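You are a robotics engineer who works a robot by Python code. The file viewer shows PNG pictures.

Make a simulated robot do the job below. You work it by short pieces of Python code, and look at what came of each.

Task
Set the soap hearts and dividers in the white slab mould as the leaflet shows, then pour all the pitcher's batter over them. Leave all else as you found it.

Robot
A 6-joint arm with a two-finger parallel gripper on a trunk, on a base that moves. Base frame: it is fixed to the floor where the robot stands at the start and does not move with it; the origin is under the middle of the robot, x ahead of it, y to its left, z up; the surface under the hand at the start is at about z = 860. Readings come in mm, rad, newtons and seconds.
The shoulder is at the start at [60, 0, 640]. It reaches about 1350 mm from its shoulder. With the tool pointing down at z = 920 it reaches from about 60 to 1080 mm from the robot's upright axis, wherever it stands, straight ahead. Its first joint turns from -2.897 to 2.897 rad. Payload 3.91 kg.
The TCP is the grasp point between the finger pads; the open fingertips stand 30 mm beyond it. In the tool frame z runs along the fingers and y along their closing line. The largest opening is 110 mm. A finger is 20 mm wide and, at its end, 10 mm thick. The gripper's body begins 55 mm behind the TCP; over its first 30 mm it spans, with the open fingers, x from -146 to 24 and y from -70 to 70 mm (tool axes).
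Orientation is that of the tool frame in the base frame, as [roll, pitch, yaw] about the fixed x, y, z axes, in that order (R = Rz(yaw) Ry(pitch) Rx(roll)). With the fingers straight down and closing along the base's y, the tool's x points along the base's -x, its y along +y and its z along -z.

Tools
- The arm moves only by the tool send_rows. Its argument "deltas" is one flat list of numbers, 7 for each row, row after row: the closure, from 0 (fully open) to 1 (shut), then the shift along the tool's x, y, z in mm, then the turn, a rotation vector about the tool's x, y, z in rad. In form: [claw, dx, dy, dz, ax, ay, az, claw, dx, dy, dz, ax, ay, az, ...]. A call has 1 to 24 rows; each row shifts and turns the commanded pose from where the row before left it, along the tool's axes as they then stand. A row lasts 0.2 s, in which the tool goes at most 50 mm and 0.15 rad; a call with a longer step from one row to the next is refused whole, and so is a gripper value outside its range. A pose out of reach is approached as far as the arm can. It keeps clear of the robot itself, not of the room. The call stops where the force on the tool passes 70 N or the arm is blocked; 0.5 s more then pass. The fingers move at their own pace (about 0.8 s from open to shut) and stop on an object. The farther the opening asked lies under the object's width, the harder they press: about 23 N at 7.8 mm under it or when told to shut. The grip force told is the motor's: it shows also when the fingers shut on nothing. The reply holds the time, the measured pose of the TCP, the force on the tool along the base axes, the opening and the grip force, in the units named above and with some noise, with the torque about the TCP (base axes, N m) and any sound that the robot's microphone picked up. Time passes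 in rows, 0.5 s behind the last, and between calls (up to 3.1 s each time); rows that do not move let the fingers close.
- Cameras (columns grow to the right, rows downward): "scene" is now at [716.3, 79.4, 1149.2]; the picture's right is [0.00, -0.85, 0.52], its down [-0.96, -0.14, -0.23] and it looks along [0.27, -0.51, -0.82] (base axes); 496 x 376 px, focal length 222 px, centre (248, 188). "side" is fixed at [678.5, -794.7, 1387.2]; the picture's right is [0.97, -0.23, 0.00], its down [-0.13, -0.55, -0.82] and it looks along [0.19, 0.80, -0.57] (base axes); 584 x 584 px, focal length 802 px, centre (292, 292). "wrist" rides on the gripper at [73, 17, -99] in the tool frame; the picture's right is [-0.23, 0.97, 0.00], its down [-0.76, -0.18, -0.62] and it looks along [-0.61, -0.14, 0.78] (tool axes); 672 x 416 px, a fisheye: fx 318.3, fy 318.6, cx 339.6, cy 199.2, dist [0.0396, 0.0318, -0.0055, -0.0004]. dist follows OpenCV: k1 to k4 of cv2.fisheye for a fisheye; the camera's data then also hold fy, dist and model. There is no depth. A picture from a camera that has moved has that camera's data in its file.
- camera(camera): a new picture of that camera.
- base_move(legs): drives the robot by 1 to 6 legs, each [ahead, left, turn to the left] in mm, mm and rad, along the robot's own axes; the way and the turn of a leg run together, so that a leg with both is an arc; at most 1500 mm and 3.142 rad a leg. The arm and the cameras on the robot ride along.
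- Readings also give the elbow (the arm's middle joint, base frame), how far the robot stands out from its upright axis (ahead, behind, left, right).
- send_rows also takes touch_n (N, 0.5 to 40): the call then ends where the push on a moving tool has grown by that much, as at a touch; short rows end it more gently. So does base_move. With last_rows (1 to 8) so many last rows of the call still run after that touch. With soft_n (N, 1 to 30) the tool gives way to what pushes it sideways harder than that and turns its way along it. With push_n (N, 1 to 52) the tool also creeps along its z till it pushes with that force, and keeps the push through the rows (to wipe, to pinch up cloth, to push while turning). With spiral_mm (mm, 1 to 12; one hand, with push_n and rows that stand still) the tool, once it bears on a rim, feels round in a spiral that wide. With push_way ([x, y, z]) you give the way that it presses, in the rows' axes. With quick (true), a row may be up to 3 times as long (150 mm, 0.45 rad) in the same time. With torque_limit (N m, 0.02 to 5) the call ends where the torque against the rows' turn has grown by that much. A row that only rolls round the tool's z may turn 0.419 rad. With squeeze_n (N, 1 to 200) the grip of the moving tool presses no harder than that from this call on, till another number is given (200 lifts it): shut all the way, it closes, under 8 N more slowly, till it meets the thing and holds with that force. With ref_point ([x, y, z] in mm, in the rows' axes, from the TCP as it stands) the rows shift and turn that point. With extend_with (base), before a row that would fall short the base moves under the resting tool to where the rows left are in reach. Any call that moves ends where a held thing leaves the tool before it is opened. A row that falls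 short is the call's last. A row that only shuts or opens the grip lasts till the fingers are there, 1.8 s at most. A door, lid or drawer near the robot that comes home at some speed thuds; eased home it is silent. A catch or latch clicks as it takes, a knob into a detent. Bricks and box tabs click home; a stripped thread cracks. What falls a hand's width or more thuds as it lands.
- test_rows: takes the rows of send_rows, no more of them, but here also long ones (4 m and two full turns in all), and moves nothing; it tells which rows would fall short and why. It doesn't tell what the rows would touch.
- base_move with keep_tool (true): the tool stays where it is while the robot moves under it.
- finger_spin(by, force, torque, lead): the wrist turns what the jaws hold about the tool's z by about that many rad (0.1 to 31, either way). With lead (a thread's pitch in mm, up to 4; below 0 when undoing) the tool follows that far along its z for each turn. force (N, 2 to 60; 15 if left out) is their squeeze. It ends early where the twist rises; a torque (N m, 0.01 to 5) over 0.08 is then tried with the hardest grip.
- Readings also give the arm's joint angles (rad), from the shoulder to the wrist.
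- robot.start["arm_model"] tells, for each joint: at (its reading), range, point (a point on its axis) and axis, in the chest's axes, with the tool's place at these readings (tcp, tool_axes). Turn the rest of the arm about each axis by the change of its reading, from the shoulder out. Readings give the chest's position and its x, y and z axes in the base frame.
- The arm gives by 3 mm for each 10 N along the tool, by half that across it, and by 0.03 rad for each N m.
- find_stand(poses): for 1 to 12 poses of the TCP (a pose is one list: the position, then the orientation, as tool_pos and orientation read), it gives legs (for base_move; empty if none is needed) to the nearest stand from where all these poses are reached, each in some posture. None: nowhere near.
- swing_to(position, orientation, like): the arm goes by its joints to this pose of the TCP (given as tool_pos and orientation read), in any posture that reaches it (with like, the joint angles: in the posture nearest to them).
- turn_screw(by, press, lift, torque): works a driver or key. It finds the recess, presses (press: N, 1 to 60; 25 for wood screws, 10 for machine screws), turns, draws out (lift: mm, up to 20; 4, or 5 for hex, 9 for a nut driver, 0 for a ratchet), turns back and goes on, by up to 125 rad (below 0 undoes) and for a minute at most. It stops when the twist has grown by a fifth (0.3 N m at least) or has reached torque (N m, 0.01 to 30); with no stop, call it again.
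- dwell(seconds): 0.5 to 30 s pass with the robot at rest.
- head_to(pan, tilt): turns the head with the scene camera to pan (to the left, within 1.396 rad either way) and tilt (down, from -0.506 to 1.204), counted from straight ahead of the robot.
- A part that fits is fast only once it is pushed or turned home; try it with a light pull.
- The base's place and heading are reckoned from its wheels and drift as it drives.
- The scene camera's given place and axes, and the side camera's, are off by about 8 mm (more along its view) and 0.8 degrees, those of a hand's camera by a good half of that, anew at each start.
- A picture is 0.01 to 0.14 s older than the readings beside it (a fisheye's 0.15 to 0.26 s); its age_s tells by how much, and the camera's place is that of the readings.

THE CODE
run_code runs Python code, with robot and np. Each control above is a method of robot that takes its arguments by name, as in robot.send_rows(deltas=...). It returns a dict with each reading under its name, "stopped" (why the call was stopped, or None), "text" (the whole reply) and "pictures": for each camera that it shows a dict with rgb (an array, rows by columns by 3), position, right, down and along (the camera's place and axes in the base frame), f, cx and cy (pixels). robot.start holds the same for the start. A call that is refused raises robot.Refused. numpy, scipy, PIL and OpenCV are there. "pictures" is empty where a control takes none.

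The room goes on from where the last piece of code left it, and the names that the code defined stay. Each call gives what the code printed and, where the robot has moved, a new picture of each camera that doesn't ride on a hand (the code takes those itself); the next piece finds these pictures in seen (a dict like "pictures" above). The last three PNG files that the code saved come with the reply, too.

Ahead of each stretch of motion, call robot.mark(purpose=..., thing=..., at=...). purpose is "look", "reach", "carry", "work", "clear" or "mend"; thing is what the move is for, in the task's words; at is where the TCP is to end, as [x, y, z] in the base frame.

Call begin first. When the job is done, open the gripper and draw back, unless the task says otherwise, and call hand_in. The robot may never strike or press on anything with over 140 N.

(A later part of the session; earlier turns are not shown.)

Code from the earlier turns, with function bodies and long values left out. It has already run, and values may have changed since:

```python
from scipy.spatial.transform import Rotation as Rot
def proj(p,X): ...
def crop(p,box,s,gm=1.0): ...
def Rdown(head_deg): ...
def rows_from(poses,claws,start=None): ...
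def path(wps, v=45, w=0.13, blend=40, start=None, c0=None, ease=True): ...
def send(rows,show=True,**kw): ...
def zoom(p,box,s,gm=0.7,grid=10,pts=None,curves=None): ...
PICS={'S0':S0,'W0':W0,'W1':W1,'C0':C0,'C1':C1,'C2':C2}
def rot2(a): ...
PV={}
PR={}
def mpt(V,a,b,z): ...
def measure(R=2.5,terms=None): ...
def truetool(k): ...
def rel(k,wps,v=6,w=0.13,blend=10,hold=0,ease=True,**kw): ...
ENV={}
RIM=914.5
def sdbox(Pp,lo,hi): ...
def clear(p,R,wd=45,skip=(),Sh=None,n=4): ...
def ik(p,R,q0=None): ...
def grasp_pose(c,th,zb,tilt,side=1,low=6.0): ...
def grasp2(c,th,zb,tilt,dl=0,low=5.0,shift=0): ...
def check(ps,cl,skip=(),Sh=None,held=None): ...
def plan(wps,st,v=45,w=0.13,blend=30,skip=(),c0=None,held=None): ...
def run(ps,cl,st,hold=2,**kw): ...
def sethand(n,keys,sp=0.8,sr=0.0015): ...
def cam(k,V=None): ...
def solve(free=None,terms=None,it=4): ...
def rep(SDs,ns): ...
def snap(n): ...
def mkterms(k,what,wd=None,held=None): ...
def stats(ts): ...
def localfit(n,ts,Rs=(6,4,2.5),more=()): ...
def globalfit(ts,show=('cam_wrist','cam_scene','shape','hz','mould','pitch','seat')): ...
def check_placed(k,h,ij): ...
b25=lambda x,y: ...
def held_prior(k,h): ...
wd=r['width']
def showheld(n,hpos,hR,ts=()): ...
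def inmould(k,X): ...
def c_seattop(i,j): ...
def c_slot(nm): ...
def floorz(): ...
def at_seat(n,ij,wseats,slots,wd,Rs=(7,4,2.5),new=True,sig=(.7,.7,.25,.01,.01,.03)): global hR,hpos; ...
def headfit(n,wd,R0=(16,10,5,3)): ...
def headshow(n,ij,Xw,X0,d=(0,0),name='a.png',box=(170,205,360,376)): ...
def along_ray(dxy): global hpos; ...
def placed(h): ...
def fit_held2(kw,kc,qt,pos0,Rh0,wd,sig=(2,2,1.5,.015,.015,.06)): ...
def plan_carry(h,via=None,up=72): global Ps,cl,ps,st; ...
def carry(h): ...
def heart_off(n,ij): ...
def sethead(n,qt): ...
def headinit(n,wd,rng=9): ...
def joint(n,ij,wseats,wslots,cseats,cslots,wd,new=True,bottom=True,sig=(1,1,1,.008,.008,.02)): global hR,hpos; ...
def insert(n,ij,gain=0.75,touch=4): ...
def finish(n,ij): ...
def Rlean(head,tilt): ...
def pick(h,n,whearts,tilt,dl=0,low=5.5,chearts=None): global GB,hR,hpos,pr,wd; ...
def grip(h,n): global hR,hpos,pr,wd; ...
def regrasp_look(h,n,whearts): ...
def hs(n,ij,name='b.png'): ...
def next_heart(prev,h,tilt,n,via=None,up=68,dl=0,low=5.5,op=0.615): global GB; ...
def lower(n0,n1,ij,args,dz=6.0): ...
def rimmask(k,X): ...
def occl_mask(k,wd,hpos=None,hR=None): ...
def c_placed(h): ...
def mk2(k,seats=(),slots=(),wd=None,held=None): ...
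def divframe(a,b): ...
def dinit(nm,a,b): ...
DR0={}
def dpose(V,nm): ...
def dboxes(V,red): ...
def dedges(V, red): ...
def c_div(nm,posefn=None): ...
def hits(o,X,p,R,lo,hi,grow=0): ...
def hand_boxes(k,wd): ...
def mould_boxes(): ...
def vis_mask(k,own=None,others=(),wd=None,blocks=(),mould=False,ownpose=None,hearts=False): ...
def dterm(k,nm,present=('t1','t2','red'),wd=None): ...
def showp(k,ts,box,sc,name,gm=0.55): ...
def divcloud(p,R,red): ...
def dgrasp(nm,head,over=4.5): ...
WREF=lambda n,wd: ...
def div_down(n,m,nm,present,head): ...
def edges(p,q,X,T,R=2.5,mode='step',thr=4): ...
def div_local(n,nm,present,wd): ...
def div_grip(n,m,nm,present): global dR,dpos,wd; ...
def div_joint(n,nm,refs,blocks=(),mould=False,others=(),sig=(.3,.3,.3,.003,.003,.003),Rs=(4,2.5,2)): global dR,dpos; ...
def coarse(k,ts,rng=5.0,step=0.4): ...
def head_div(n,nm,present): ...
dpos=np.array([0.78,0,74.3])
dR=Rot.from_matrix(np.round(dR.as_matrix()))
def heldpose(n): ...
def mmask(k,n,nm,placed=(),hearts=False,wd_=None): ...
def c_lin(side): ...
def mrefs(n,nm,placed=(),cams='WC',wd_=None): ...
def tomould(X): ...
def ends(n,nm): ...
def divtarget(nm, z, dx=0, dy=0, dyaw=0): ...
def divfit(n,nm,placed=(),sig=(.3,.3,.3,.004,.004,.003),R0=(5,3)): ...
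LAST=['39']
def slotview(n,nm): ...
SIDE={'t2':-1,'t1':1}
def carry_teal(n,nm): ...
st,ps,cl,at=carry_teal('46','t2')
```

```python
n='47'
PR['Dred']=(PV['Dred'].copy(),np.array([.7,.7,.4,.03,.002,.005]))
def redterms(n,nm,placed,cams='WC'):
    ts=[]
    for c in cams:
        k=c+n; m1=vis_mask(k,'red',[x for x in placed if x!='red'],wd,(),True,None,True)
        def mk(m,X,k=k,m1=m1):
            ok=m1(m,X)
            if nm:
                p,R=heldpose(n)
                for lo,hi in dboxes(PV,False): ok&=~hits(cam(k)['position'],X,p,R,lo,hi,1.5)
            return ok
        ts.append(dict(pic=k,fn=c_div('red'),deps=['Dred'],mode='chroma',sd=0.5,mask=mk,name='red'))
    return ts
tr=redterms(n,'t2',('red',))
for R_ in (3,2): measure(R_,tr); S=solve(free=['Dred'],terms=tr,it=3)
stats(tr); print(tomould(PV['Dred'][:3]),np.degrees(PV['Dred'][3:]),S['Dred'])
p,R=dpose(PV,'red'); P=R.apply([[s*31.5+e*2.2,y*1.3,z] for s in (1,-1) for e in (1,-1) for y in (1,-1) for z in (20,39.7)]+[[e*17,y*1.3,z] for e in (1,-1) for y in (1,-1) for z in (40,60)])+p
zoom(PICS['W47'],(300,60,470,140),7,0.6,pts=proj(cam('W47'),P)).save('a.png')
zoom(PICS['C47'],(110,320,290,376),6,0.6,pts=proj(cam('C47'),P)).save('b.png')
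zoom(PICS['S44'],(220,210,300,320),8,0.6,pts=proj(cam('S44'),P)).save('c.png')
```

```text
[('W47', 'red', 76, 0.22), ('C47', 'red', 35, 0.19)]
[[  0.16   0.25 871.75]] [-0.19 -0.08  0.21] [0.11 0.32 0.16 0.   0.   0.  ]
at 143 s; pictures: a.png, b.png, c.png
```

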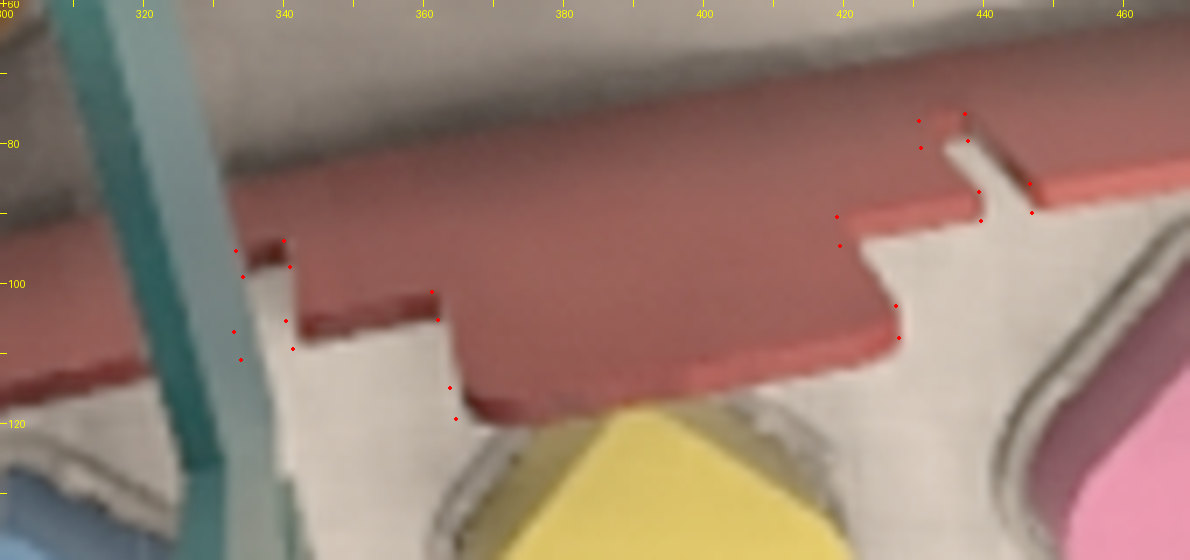

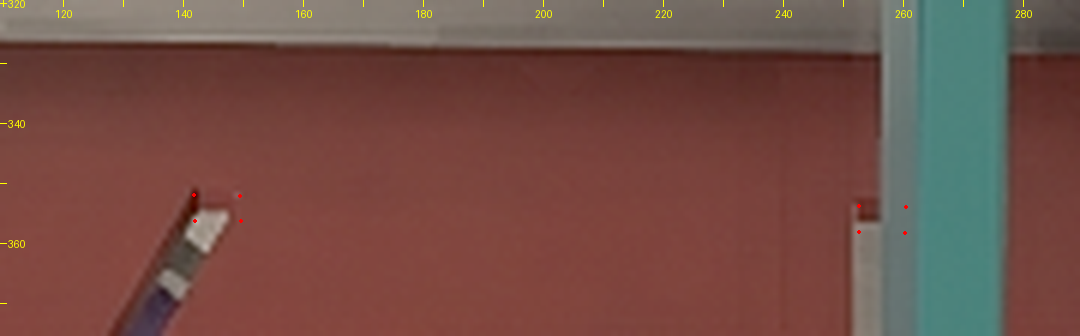

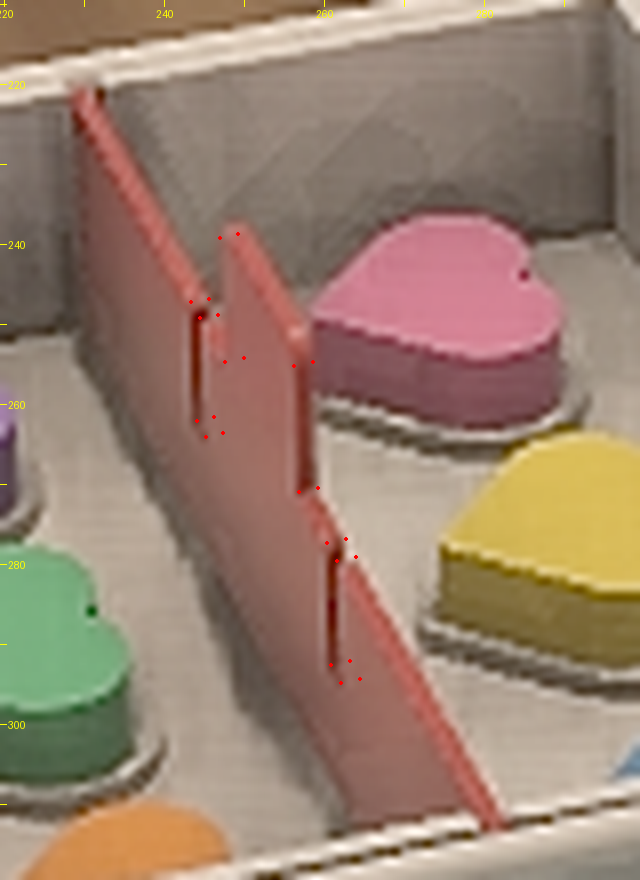

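```python
T=divtarget('t2',917,dy=0.3)
a,b=truetool('W47'); print(T[0]-a,np.degrees((T[1]*b.inv()).as_rotvec()))
r=rel('W47',[(T[0]+[0,0,5],T[1],1),(T[0],T[1],1)],v=4,blend=2,hold=2); snap('48'); E=divfit('48','t2',placed=('red',)); slotview('48','t2')
```

```text
[ -1.45   0.12 -11.51] [-0.17  0.98 -0.24]
{'time_s': 144.2, 'stopped': None, 'tool_pos': [793.0, -125.2, 987.7], 'orientation': [3.141, -0.005, -3.061], 'contact_force': [0.0, -0.4, -0.3], 'moment': [-0.01, -0.03, -0.02], 'width': 2.2, 'gripper_force': 23.1}
    ['mean force: [-0.25, 0.03, -0.59]', 'joint angles: [1.548, 0.216, 0.0, 1.466, -0.002, 1.463, -0.55]', 'elbow: [301.5, 123.0, 1206.9]', "joints allow a turn about the tool's z of: [3.491, -2.443]"]
[('W48', 'setP', 43, 0.29), ('W48', 'setB', 18, 0.52), ('W48', 'setY', 29, 0.53), ('W48', 'setO', 38, 0.3), ('W48', 'setG', 41, 0.32), ('W48', 'setV', 32, 1.26), ('W48', 'slotB+', 16, 0.32), ('W48', 'slotR', 7, 0.26), ('C48', 'setP', 40, 0.33), ('C48', 'setB', 37, 0.21), ('C48', 'setY', 42, 0.46), ('C48', 'slotL', 5, 0.26), ('W48', 'held', 32, 0.24), ('C48', 'held', 31, 0.18)]
held moved [ 0.16 -0.25  0.18 -0.08  0.    0.2 ] +- [0.19 0.1  0.27 0.11 0.2  0.09]
in hand [ 0.96  0.17 73.47] [-0.24  0.41  0.3 ]
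hand [-0.04  1.22 -2.34 -0.01 -0.09 -0.02]
ends bottom [-84.95 -32.03 915.42] [ 84.22 -30.95 916.33]  top [-85.17 -32.09 955.41] [ 84.   -31.02 956.33]
at 144 s; pictures: scene, side, a.png, b.png, c.png
```

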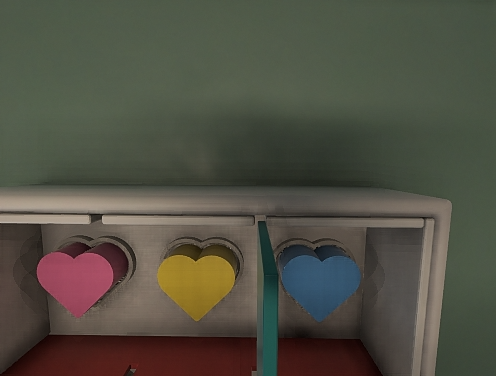

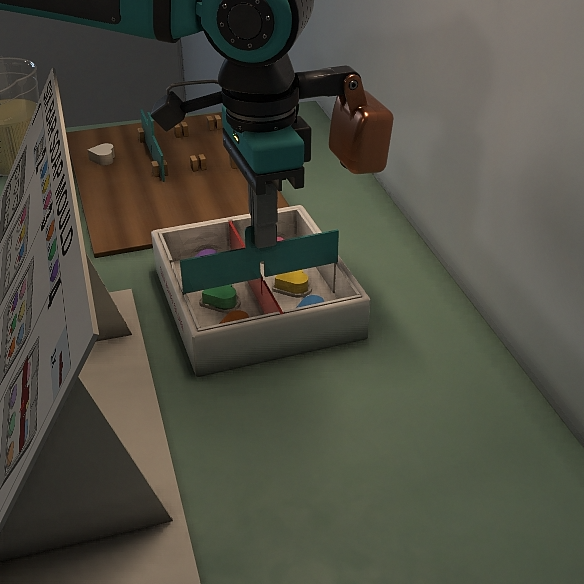

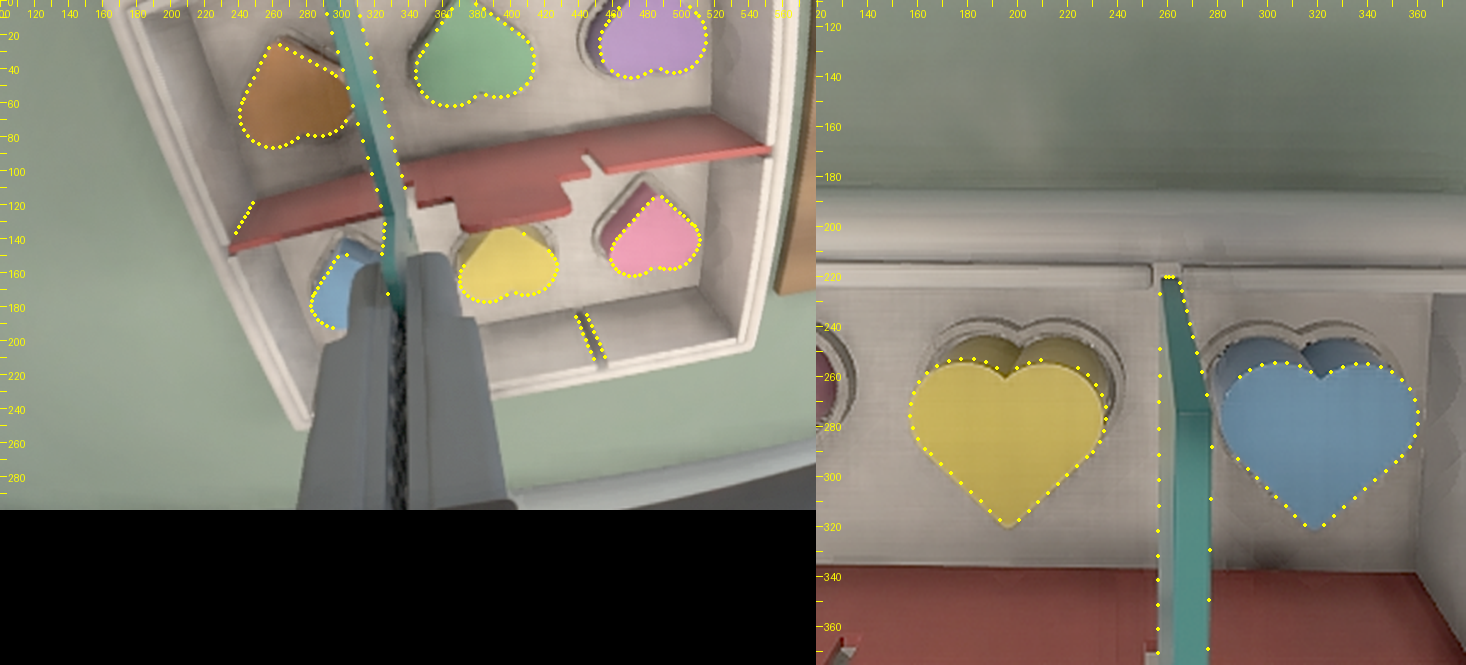

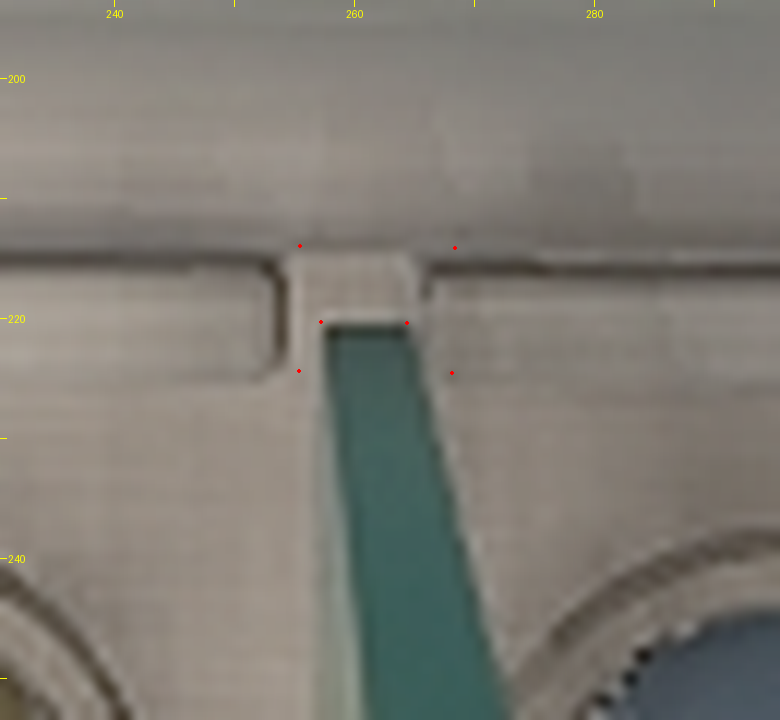

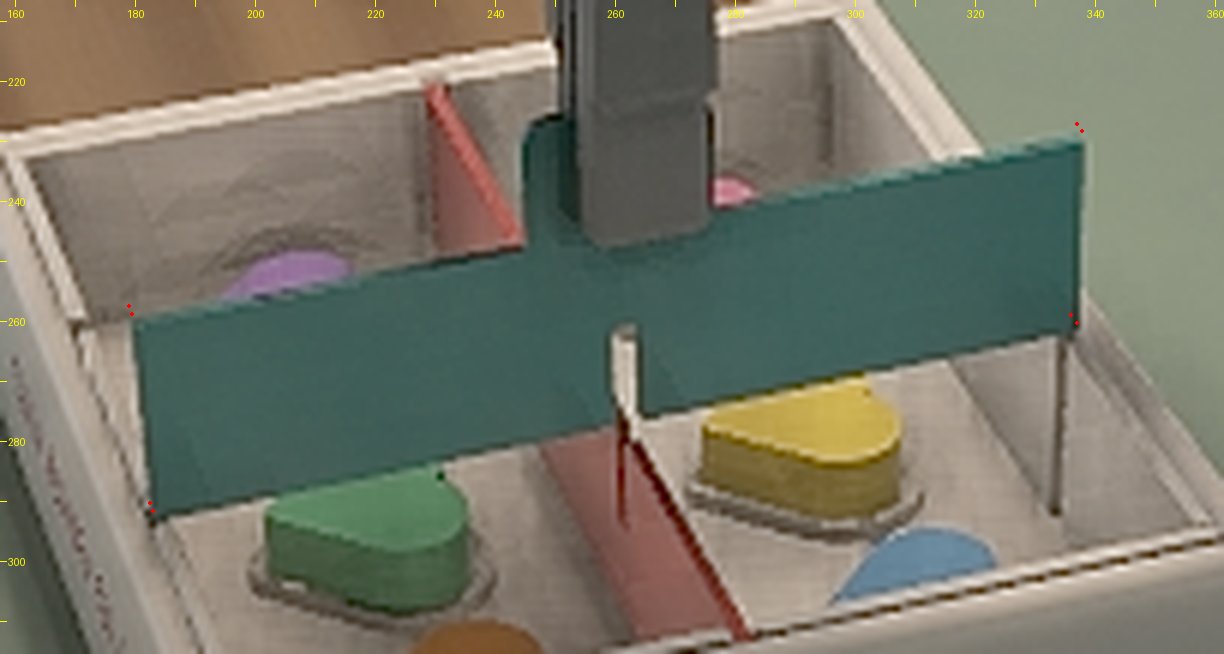

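```python
a,b=truetool('W48'); d=np.r_[rot2(PV['mould'][2])@[0.1,0.6],0]; b2=Rot.from_euler('z',-0.15,degrees=True)*b
r=rel('W48',[(a+d+[0,0,-0.5],b2,1),(a+d+[0,0,-9.5],b2,1)],v=1.5,blend=0.3,hold=2,ease=False,touch_n=3.5); snap('49'); E=divfit('49','t2',placed=('red',)); slotview('49','t2')
```

```text
{'time_s': 146.2, 'stopped': None, 'tool_pos': [792.1, -124.4, 977.1], 'orientation': [-3.136, -0.008, -3.064], 'contact_force': [0.7, 0.9, -0.3], 'moment': [0.05, -0.01, -0.04], 'width': 2.2, 'gripper_force': 23.2}
    ['mean force: [0.46, 0.78, -0.05]', 'joint angles: [1.546, 0.215, 0.0, 1.485, -0.007, 1.44, -0.543]', 'elbow: [296.8, 122.4, 1209.1]', "joints allow a turn about the tool's z of: [3.491, -2.443]"]
[('W49', 'setP', 42, 0.43), ('W49', 'setB', 15, 0.61), ('W49', 'setY', 26, 0.41), ('W49', 'setO', 42, 0.32), ('W49', 'setG', 41, 0.27), ('W49', 'setV', 30, 1.22), ('W49', 'slotB+', 16, 0.34), ('W49', 'slotR', 3, 0.13), ('C49', 'setP', 40, 0.25), ('C49', 'setB', 40, 0.17), ('C49', 'setY', 41, 0.52), ('C49', 'slotL', 2, 0.29), ('W49', 'held', 32, 0.23), ('C49', 'held', 25, 0.18)]
held moved [-0.02 -0.12  0.06 -0.08  0.01 -0.04] +- [0.24 0.09 0.27 0.11 0.2  0.08]
in hand [ 0.94  0.3  73.37] [-0.32  0.41  0.26]
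hand [-0.09  3.17 -0.65 -0.02 -0.14 -0.  ]
ends bottom [-85.14 -31.31 905.04] [ 84.03 -30.87 906.02]  top [-85.37 -31.15 945.04] [ 83.8  -30.7  946.02]
at 146 s; pictures: scene, side, a.png, b.png, c.png
```

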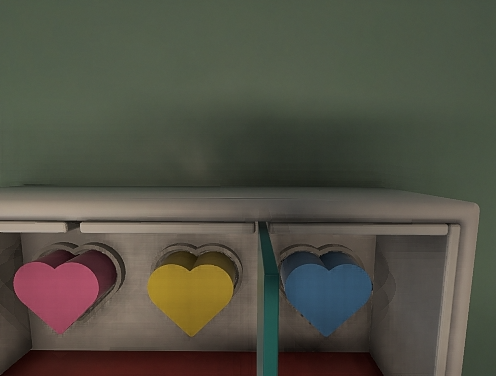

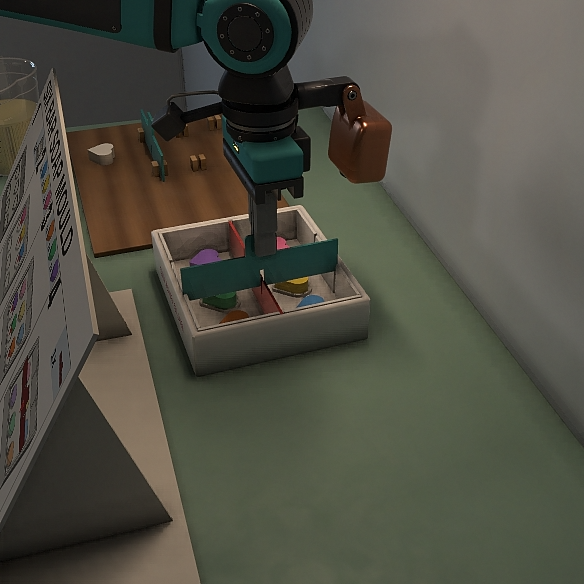

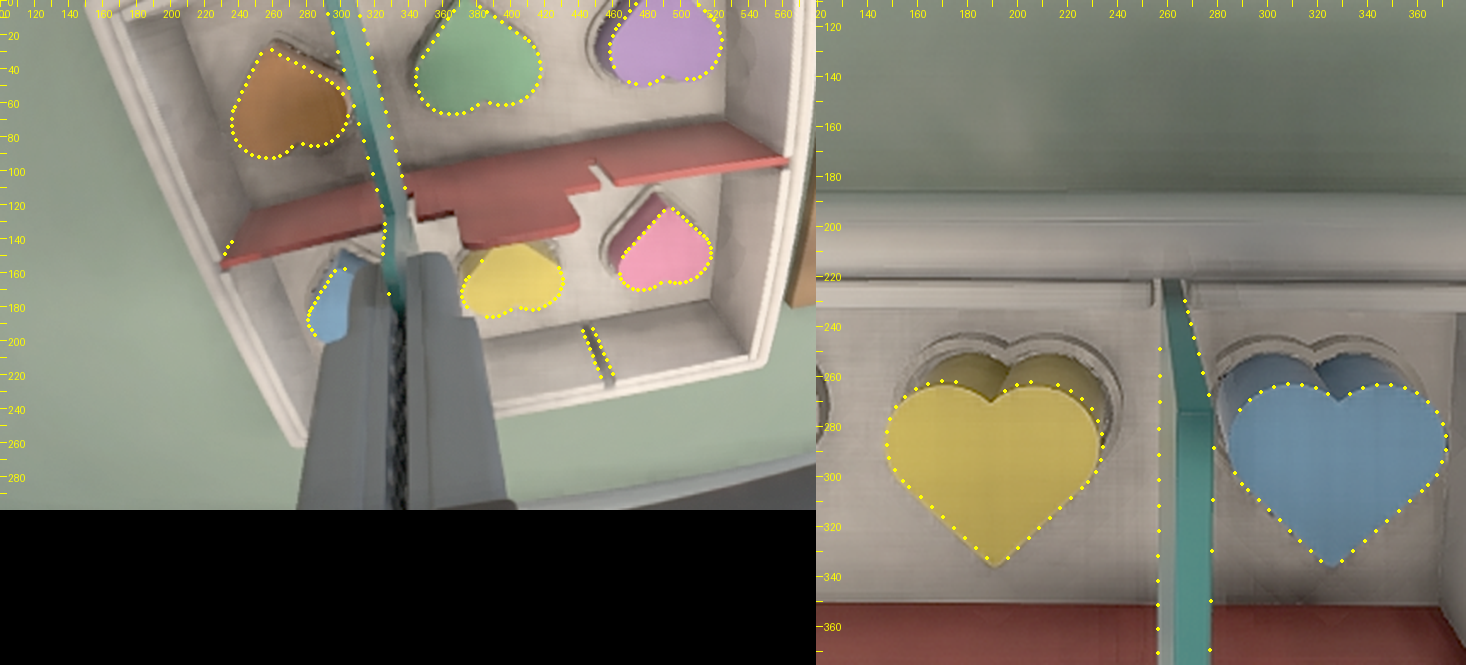

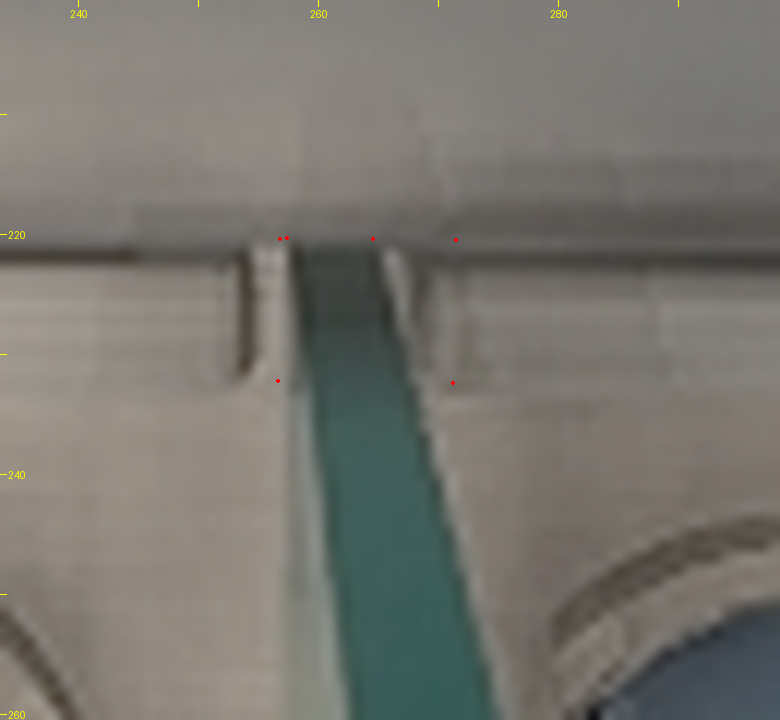

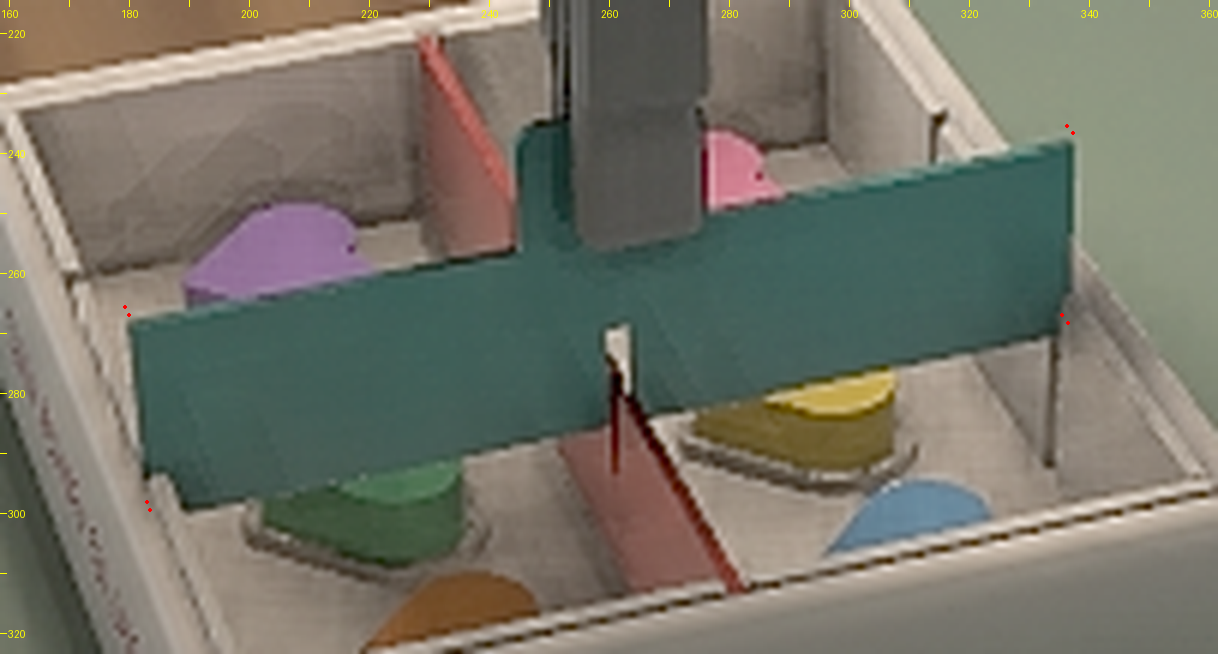

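```python
a,b=truetool('W49'); d=np.r_[rot2(PV['mould'][2])@[0.4,0.0],0]
ps=[(a+d*min(1,z/10)+[0,0,-z],b) for z in (4,8,11,13,15,18,22,26,29,31.5,33,34.5,36,37.5,39)]
r=send(rows_from(ps,[1]*len(ps),start=(a,b)),touch_n=6); snap('50'); E=divfit('50','t2',placed=('red',)); slotview('50','t2')
```

```text
{'time_s': 149.6, 'stopped': "stopped in row 14: the force on the tool changed by as much as was asked; the commanded pose now lies on the row's line, as far along as the tool got", 'tool_pos': [791.6, -123.8, 943.1], 'orientation': [-3.137, -0.013, -3.064], 'contact_force': [-0.1, 1.0, 1.7], 'moment': [0.04, 0.08, 0.04], 'width': 2.2, 'gripper_force': 22.5}
    ['joint angles: [1.545, 0.222, 0.0, 1.536, -0.009, 1.388, -0.539]', 'elbow: [304.3, 123.2, 1210.3]', "joints allow a turn about the tool's z of: [3.491, -2.443]", "stopped in row 14: the force on the tool changed by as much as was asked; the commanded pose now lies on the row's line, as far along as the tool got"]
[('W50', 'setP', 43, 0.35), ('W50', 'setB', 13, 0.69), ('W50', 'setY', 18, 0.34), ('W50', 'setO', 44, 0.31), ('W50', 'setG', 44, 0.39), ('W50', 'setV', 24, 1.03), ('W50', 'slotB+', 16, 0.24), ('W50', 'slotR', 8, 0.22), ('C50', 'setP', 10, 0.23), ('C50', 'setB', 30, 0.24), ('C50', 'setY', 27, 0.84), ('W50', 'held', 32, 0.3), ('C50', 'held', 12, 0.14)]
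held moved [ 0.2   0.04 -0.03 -0.2   0.15  0.07] +- [0.25 0.07 0.29 0.11 0.2  0.08]
in hand [ 1.2   0.27 73.28] [-0.49  0.55  0.35]
hand [-0.17  0.66  0.26 -0.03 -0.17 -0.02]
ends bottom [-85.38 -31.23 873.08] [ 83.8  -30.85 873.51]  top [-85.48 -31.24 913.08] [ 83.69 -30.86 913.51]
at 150 s; pictures: scene, side, a.png, b.png, c.png
```

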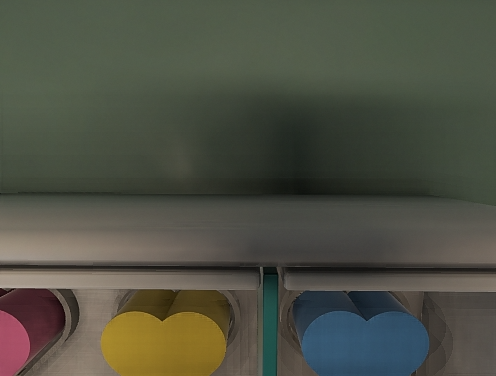

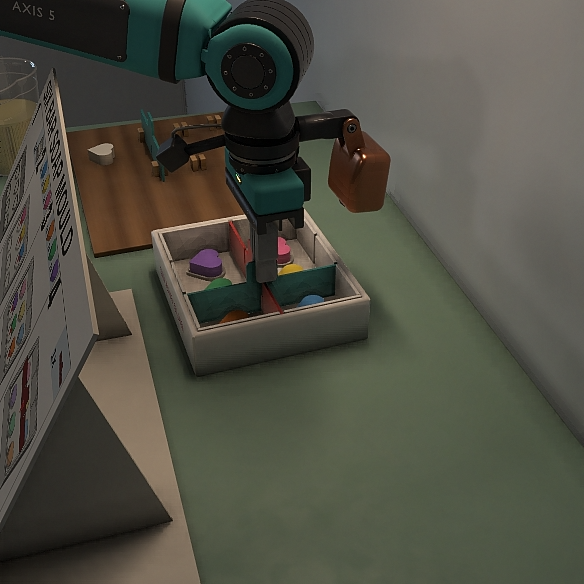

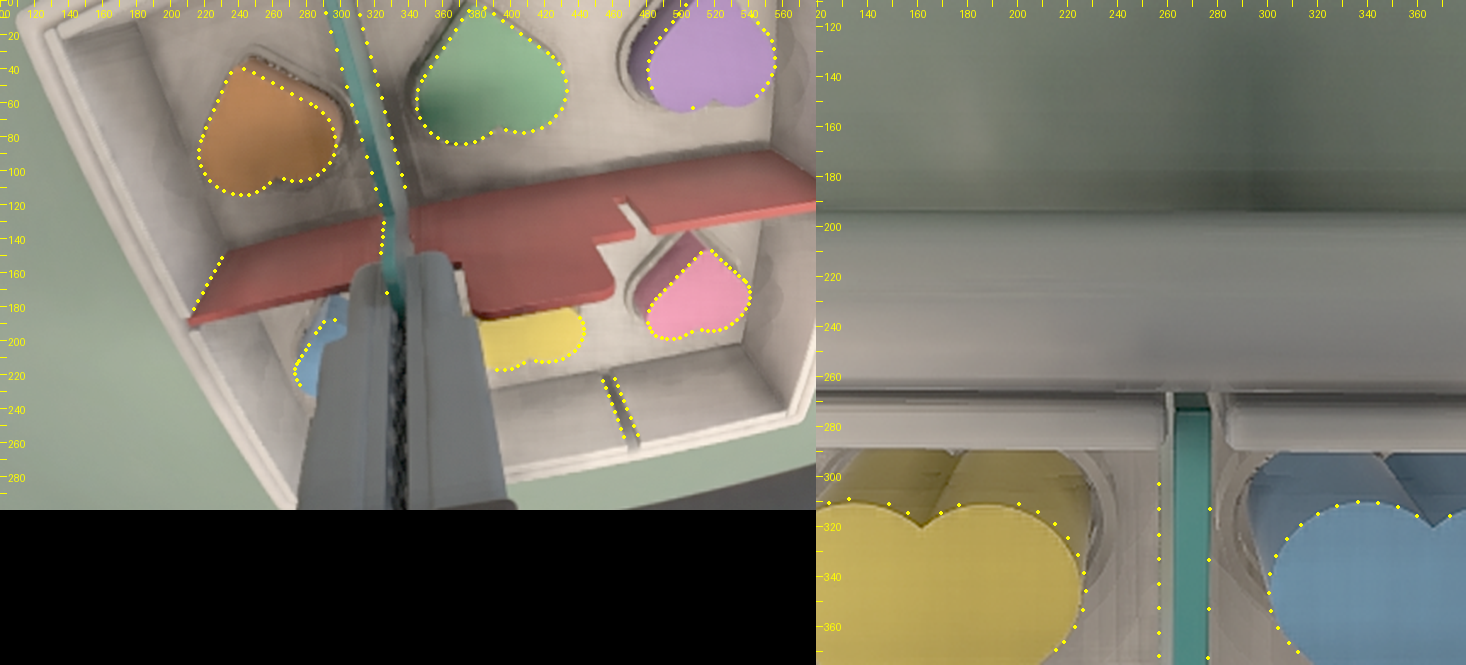

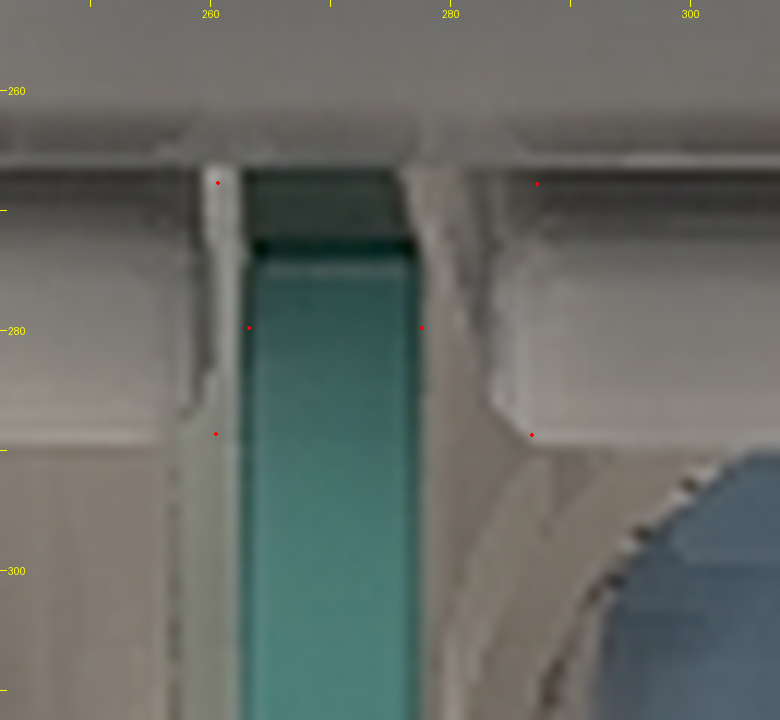

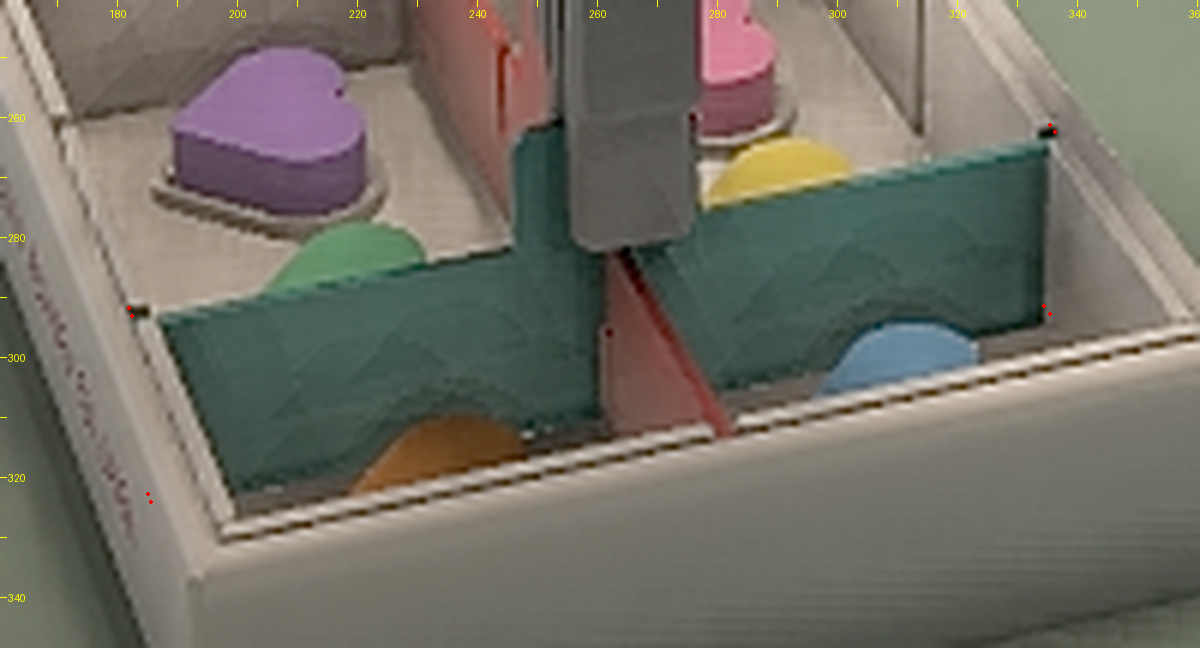

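```python
a,b=truetool('W50')
robot.mark(purpose='clear',thing='teal divider',at=[float(x) for x in a+[0,0,40]])
r=send([[0.94,0,0,0,0,0,0]])
def setplaced(nm):
    DR0[nm]=Rot.from_euler('z',PV['mould'][2]); PV['D'+nm]=np.r_[mpt(PV,0,SIDE[nm]*31.5,floorz()),0,0,0]; ENV[nm]=divcloud(*dpose(PV,nm),False); PR['D'+nm]=(PV['D'+nm].copy(),np.array([.7,.7,1,.03,.006,.005]))
setplaced('t2')
st=(a,b); GD=dgrasp('t1',-86); hov=GD[0]+[0,0,34]
p1,c1=path([(st[0]+[0,0,28],st[1],0.94)],v=9.5,start=st,ease=False,c0=0.94)
p2,c2=path([(st[0]+[0,10,52],st[1],0.9),(hov+[10,-45,18],GD[1],0.75),(hov,GD[1],0.75)],v=42,blend=18,start=p1[-1],c0=0.94)
ps,cl=p1+p2,c1+c2; check(ps,cl)
snap('50b'); zoom(PICS['W50b'],(260,100,460,260),5,0.6).save('a.png')
```

```text
{'time_s': 150.2, 'stopped': None, 'tool_pos': [793.3, -124.7, 943.8], 'orientation': [-3.141, -0.013, -3.065], 'contact_force': [-0.1, 0.2, -0.6], 'moment': [0.03, -0.01, -0.03], 'width': 6.3, 'gripper_force': 1.0}
    ['mean force: [-0.35, 0.68, 0.55]', 'joint angles: [1.546, 0.223, 0.0, 1.534, -0.007, 1.391, -0.541]', 'elbow: [304.7, 120.5, 1207.2]', "joints allow a turn about the tool's z of: [3.491, -2.443]"]
rows 18 clear [(1, 0, 'red', 'finger'), (3, 0, 't2', 'finger'), (19, 17, 't1', 'finger'), (21, 0, 'leaflet', 'forearm'), (42, 0, 'hG', 'finger'), (42, 0, 'hO', 'finger')]
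   q min [ 0.92 -0.03  0.    1.47 -0.01  1.39 -0.53] max [ 1.54  0.21  0.    1.77 -0.    1.47  1.67] step [0.06 0.03 0.   0.04 0.   0.03 0.18]
at 150 s; pictures: scene, side, a.png
```

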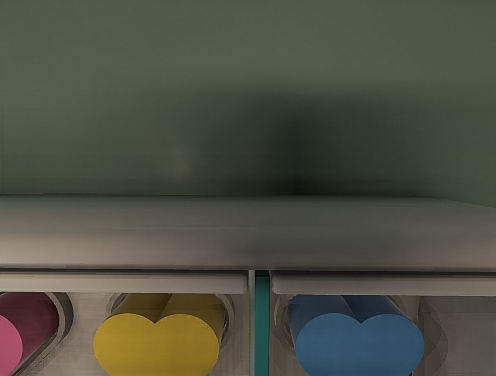

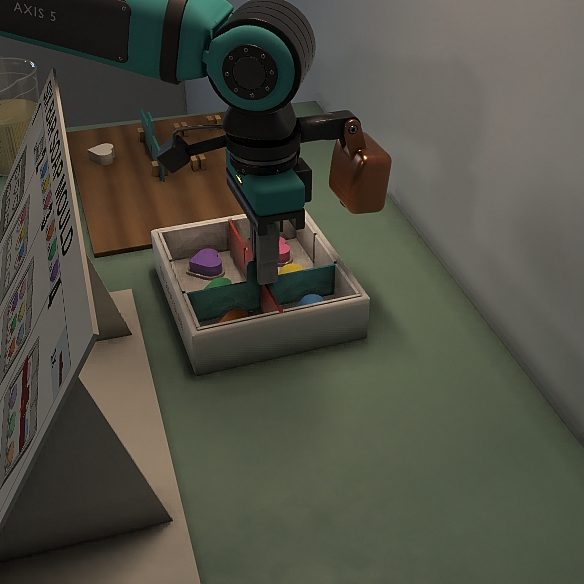

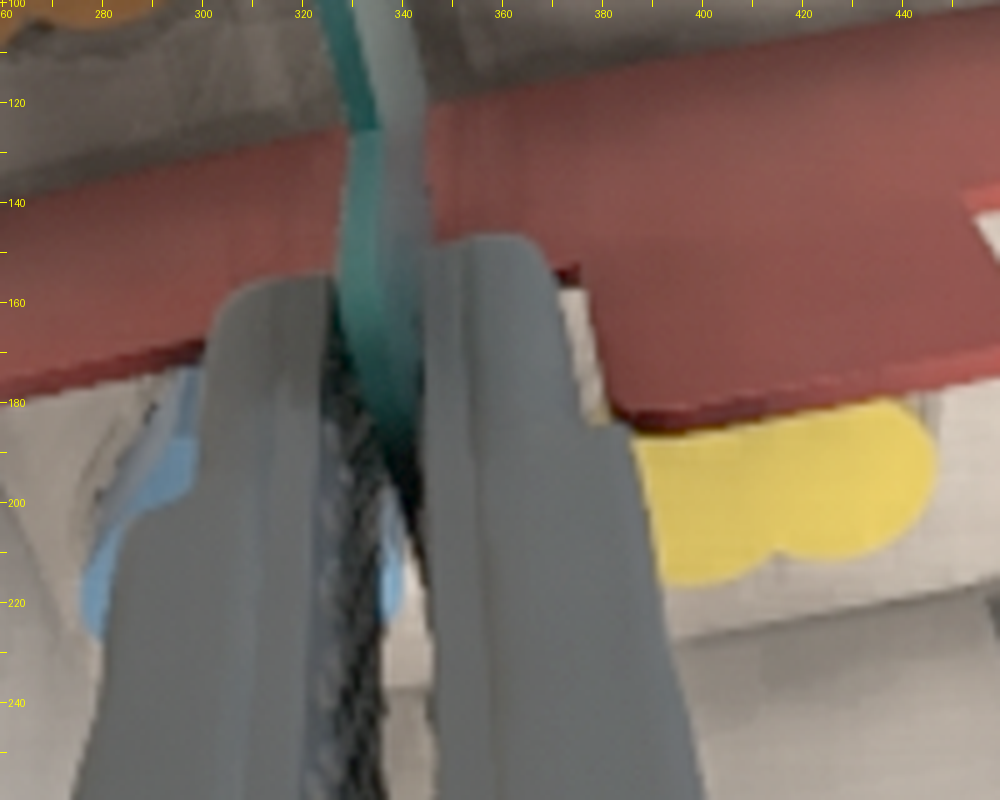

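```python
rows=[[0.91,0,0,0,0,0,0]]+rows_from(p1,[0.91]*len(p1),start=st)
r=send(rows,show=False)
robot.mark(purpose='reach',thing='teal divider',at=[float(x) for x in GD[0]])
c2=[min(c,0.91) for c in c2]
r=run(p2,c2,p1[-1]); snap('51')
ts=div_local('51','t1',('t1',),r['width']); tc=head_div('51','t1',('t1',))
a,b=truetool('W51'); GD=dgrasp('t1',-86); print(a-GD[0],np.degrees((b*GD[1].inv()).as_rotvec()))
showp('W51',ts,(0,0,480,320),2,'a.png'); showp('C51',tc,(120,110,496,376),2.5,'b.png'); crop(PICS['S51'],(140,190,390,380),4,0.7).save('c.png')
```

```text
{'time_s': 155.1, 'stopped': None, 'tool_pos': [719.2, 288.0, 977.0], 'orientation': [-3.138, -0.007, 1.637], 'contact_force': [-1.1, -0.2, 0.0], 'moment': [0.04, 0.0, -0.01], 'width': 27.1, 'gripper_force': 0.1}
    ['mean force: [0.32, 0.22, -0.46]', 'joint angles: [0.934, -0.026, 0.0, 1.773, 0.009, 1.396, 1.649]', 'elbow: [177.6, 204.1, 1237.0]', "joints allow a turn about the tool's z of: [1.222, -4.538]"]
   true [719.81 288.74 978.22] err [ 0.13 -0.84  1.22] [0.3  0.52 0.22]
[('W51', 't1', 69, 0.2), ('W51', 'hW', 44, 0.04)]
hand_51 [-0.12 -0.32  0.3  -0.02 -0.01 -0.03] +- [0.44 0.42 0.55 0.11 0.11 0.1 ]
divider moved [ 0.08  0.21 -0.04 -0.13 -0.    0.01]
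coarse [148.4   2.2  -1. ]
[('C51', 't1', 40, 0.25)]
head [-101.61    0.74   -4.41] [ 0.04 -0.36  0.1 ]
[-0.08 -1.4  35.59] [0.27 0.51 0.17]
at 155 s; pictures: scene, side, a.png, b.png, c.png
```

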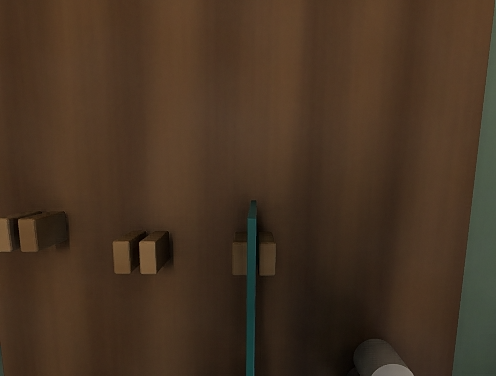

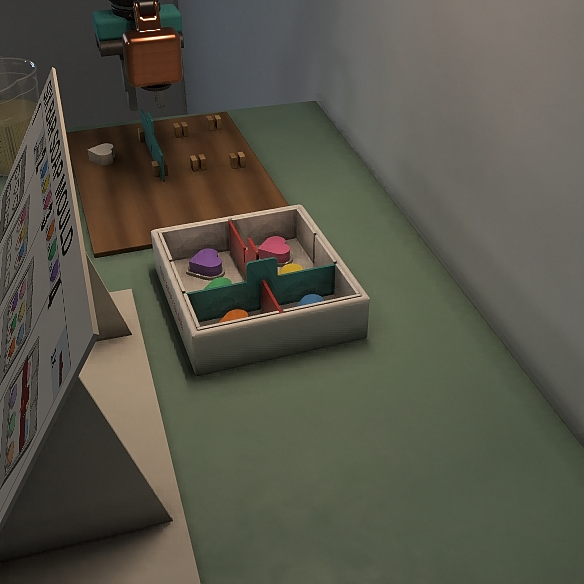

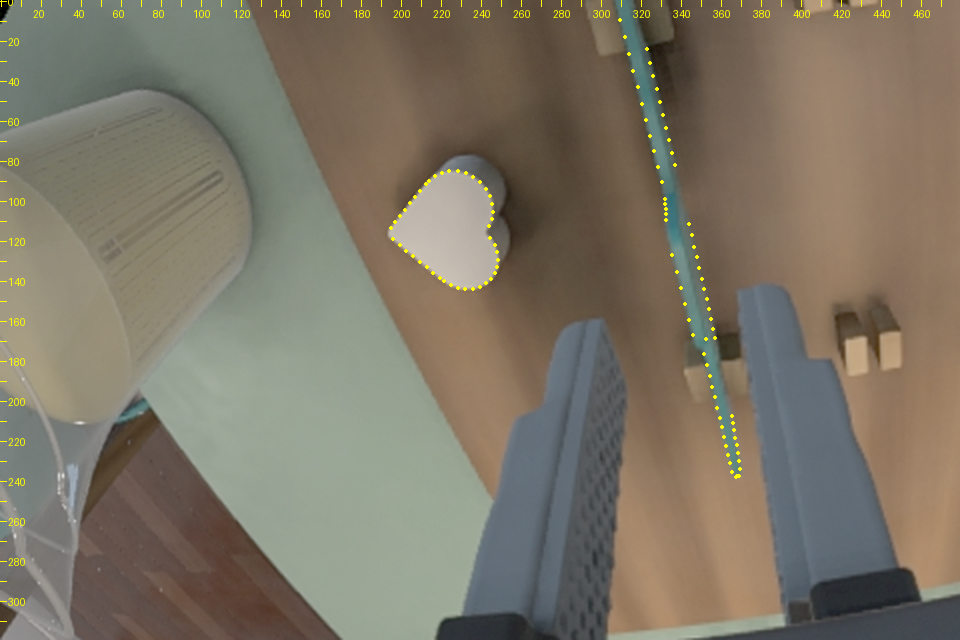

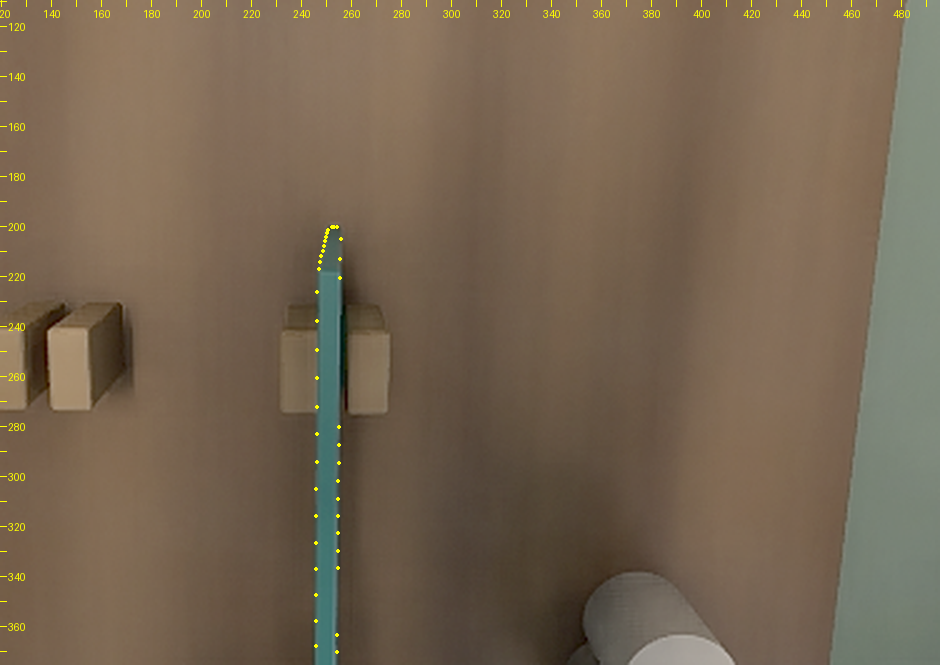

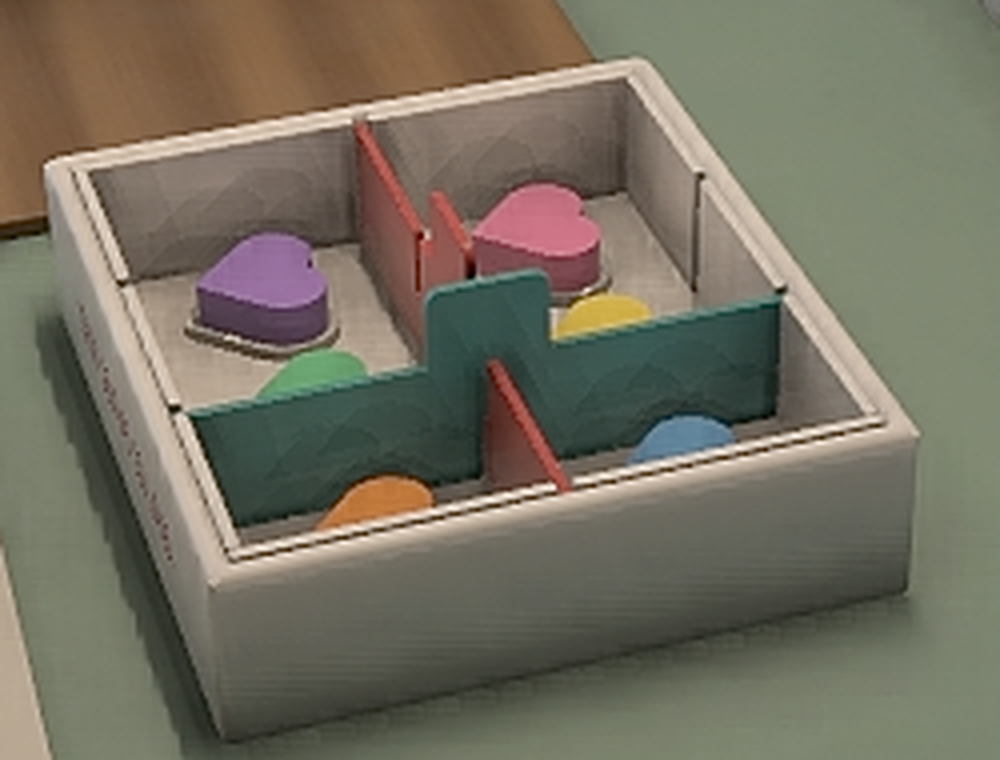

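```python
e,er,ts=div_down('51','52','t1',('t1',),-86)
if abs(e[1])<1.2 and abs(e[0])<3 and abs(e[2])<2:
    th=div_grip('52','53','t1',('t1',)); st,ps,cl,at=carry_teal('53','t1')
else: showp('W52',ts,(100,0,480,320),2,'a.png')
```

```text
{'time_s': 156.9, 'stopped': None, 'tool_pos': [720.3, 290.1, 940.8], 'orientation': [3.133, -0.005, 1.628], 'contact_force': [0.3, 0.2, 0.1], 'moment': [-0.01, 0.01, 0.01], 'width': 15.7, 'gripper_force': 0.1}
    ['mean force: [-0.16, -0.44, -0.28]', 'joint angles: [0.93, -0.021, 0.0, 1.833, 0.005, 1.321, 1.662]', 'elbow: [180.1, 205.3, 1235.6]', "joints allow a turn about the tool's z of: [1.222, -4.538]"]
[('W52', 't1', 38, 0.23), ('W52', 'hW', 44, 0.07)]
hand_52 [-0.24  0.58 -0.78  0.01 -0.    0.  ] +- [0.38 0.37 0.49 0.11 0.11 0.1 ]
divider moved [-0.01 -0.01  0.   -0.15 -0.   -0.01]
tool-frame err [ 0.71 -0.32 -0.2 ] [-0.18  0.24  0.38]
{'time_s': 157.7, 'stopped': None, 'tool_pos': [719.9, 289.8, 941.2], 'orientation': [3.136, -0.007, 1.629], 'contact_force': [0.1, -1.3, -0.1], 'moment': [-0.01, -0.04, 0.02], 'width': 2.0, 'gripper_force': 22.9}
    ['mean force: [-0.03, 0.01, 0.42]', 'joint angles: [0.932, -0.021, 0.0, 1.833, 0.005, 1.323, 1.66]', 'elbow: [180.1, 205.3, 1235.6]', "joints allow a turn about the tool's z of: [1.222, -4.538]"]
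[('W53', 'hW', 44, 0.1), ('W53', 'held', 30, 0.37), ('C53', 'held', 21, 0.28)]
held moved [-0.16  0.26  0.84 -0.78 -0.13  0.  ] +- [0.36 0.24 0.49 0.15 0.21 0.12]
in hand [-0.97  0.1  73.14] [-0.92  0.16  0.01]
rows 19 clear [(34, 18, 'red', 'finger'), (58, 0, 'hW', 'finger'), (58, 18, 'leaflet', 'forearm'), (62, 18, 't2', 'finger'), (65, 17, 'leaflet', 'wcam'), (74, 18, 'mould', 'finger')]
   q min [ 0.93 -0.04  0.    1.48 -0.    1.35 -0.47] max [1.47 0.16 0.   1.81 0.   1.52 1.67] step [0.04 0.02 0.   0.05 0.   0.06 0.17]
mould [198. 198. 198. 182. 159. 139. 120. 102.  87.  73.  62.  54.  48.  46.
  46.  47.  44.  28.  11.]
red [210. 210. 210. 195. 172. 149. 129. 111.  98.  88.  83.  78.  70.  60.
  52.  50.  48.  17.  15.]
hY [295. 295. 297. 284. 260. 236. 214. 194. 176. 160. 146. 134. 123. 115.
 107.  98.  83.  57.  40.]
hG [282. 282. 284. 270. 248. 228. 210. 195. 182. 172. 165. 159. 151. 138.
 121. 103.  83.  56.  40.]
hV [219. 219. 221. 209. 188. 169. 153. 140. 131. 125. 122. 116. 105.  93.
  81.  74.  71.  56.  40.]
hP [236. 236. 238. 227. 205. 181. 159. 139. 122. 107.  96.  87.  82.  78.
  75.  73.  71.  55.  39.]
at 158 s; pictures: scene, side, a.png
```

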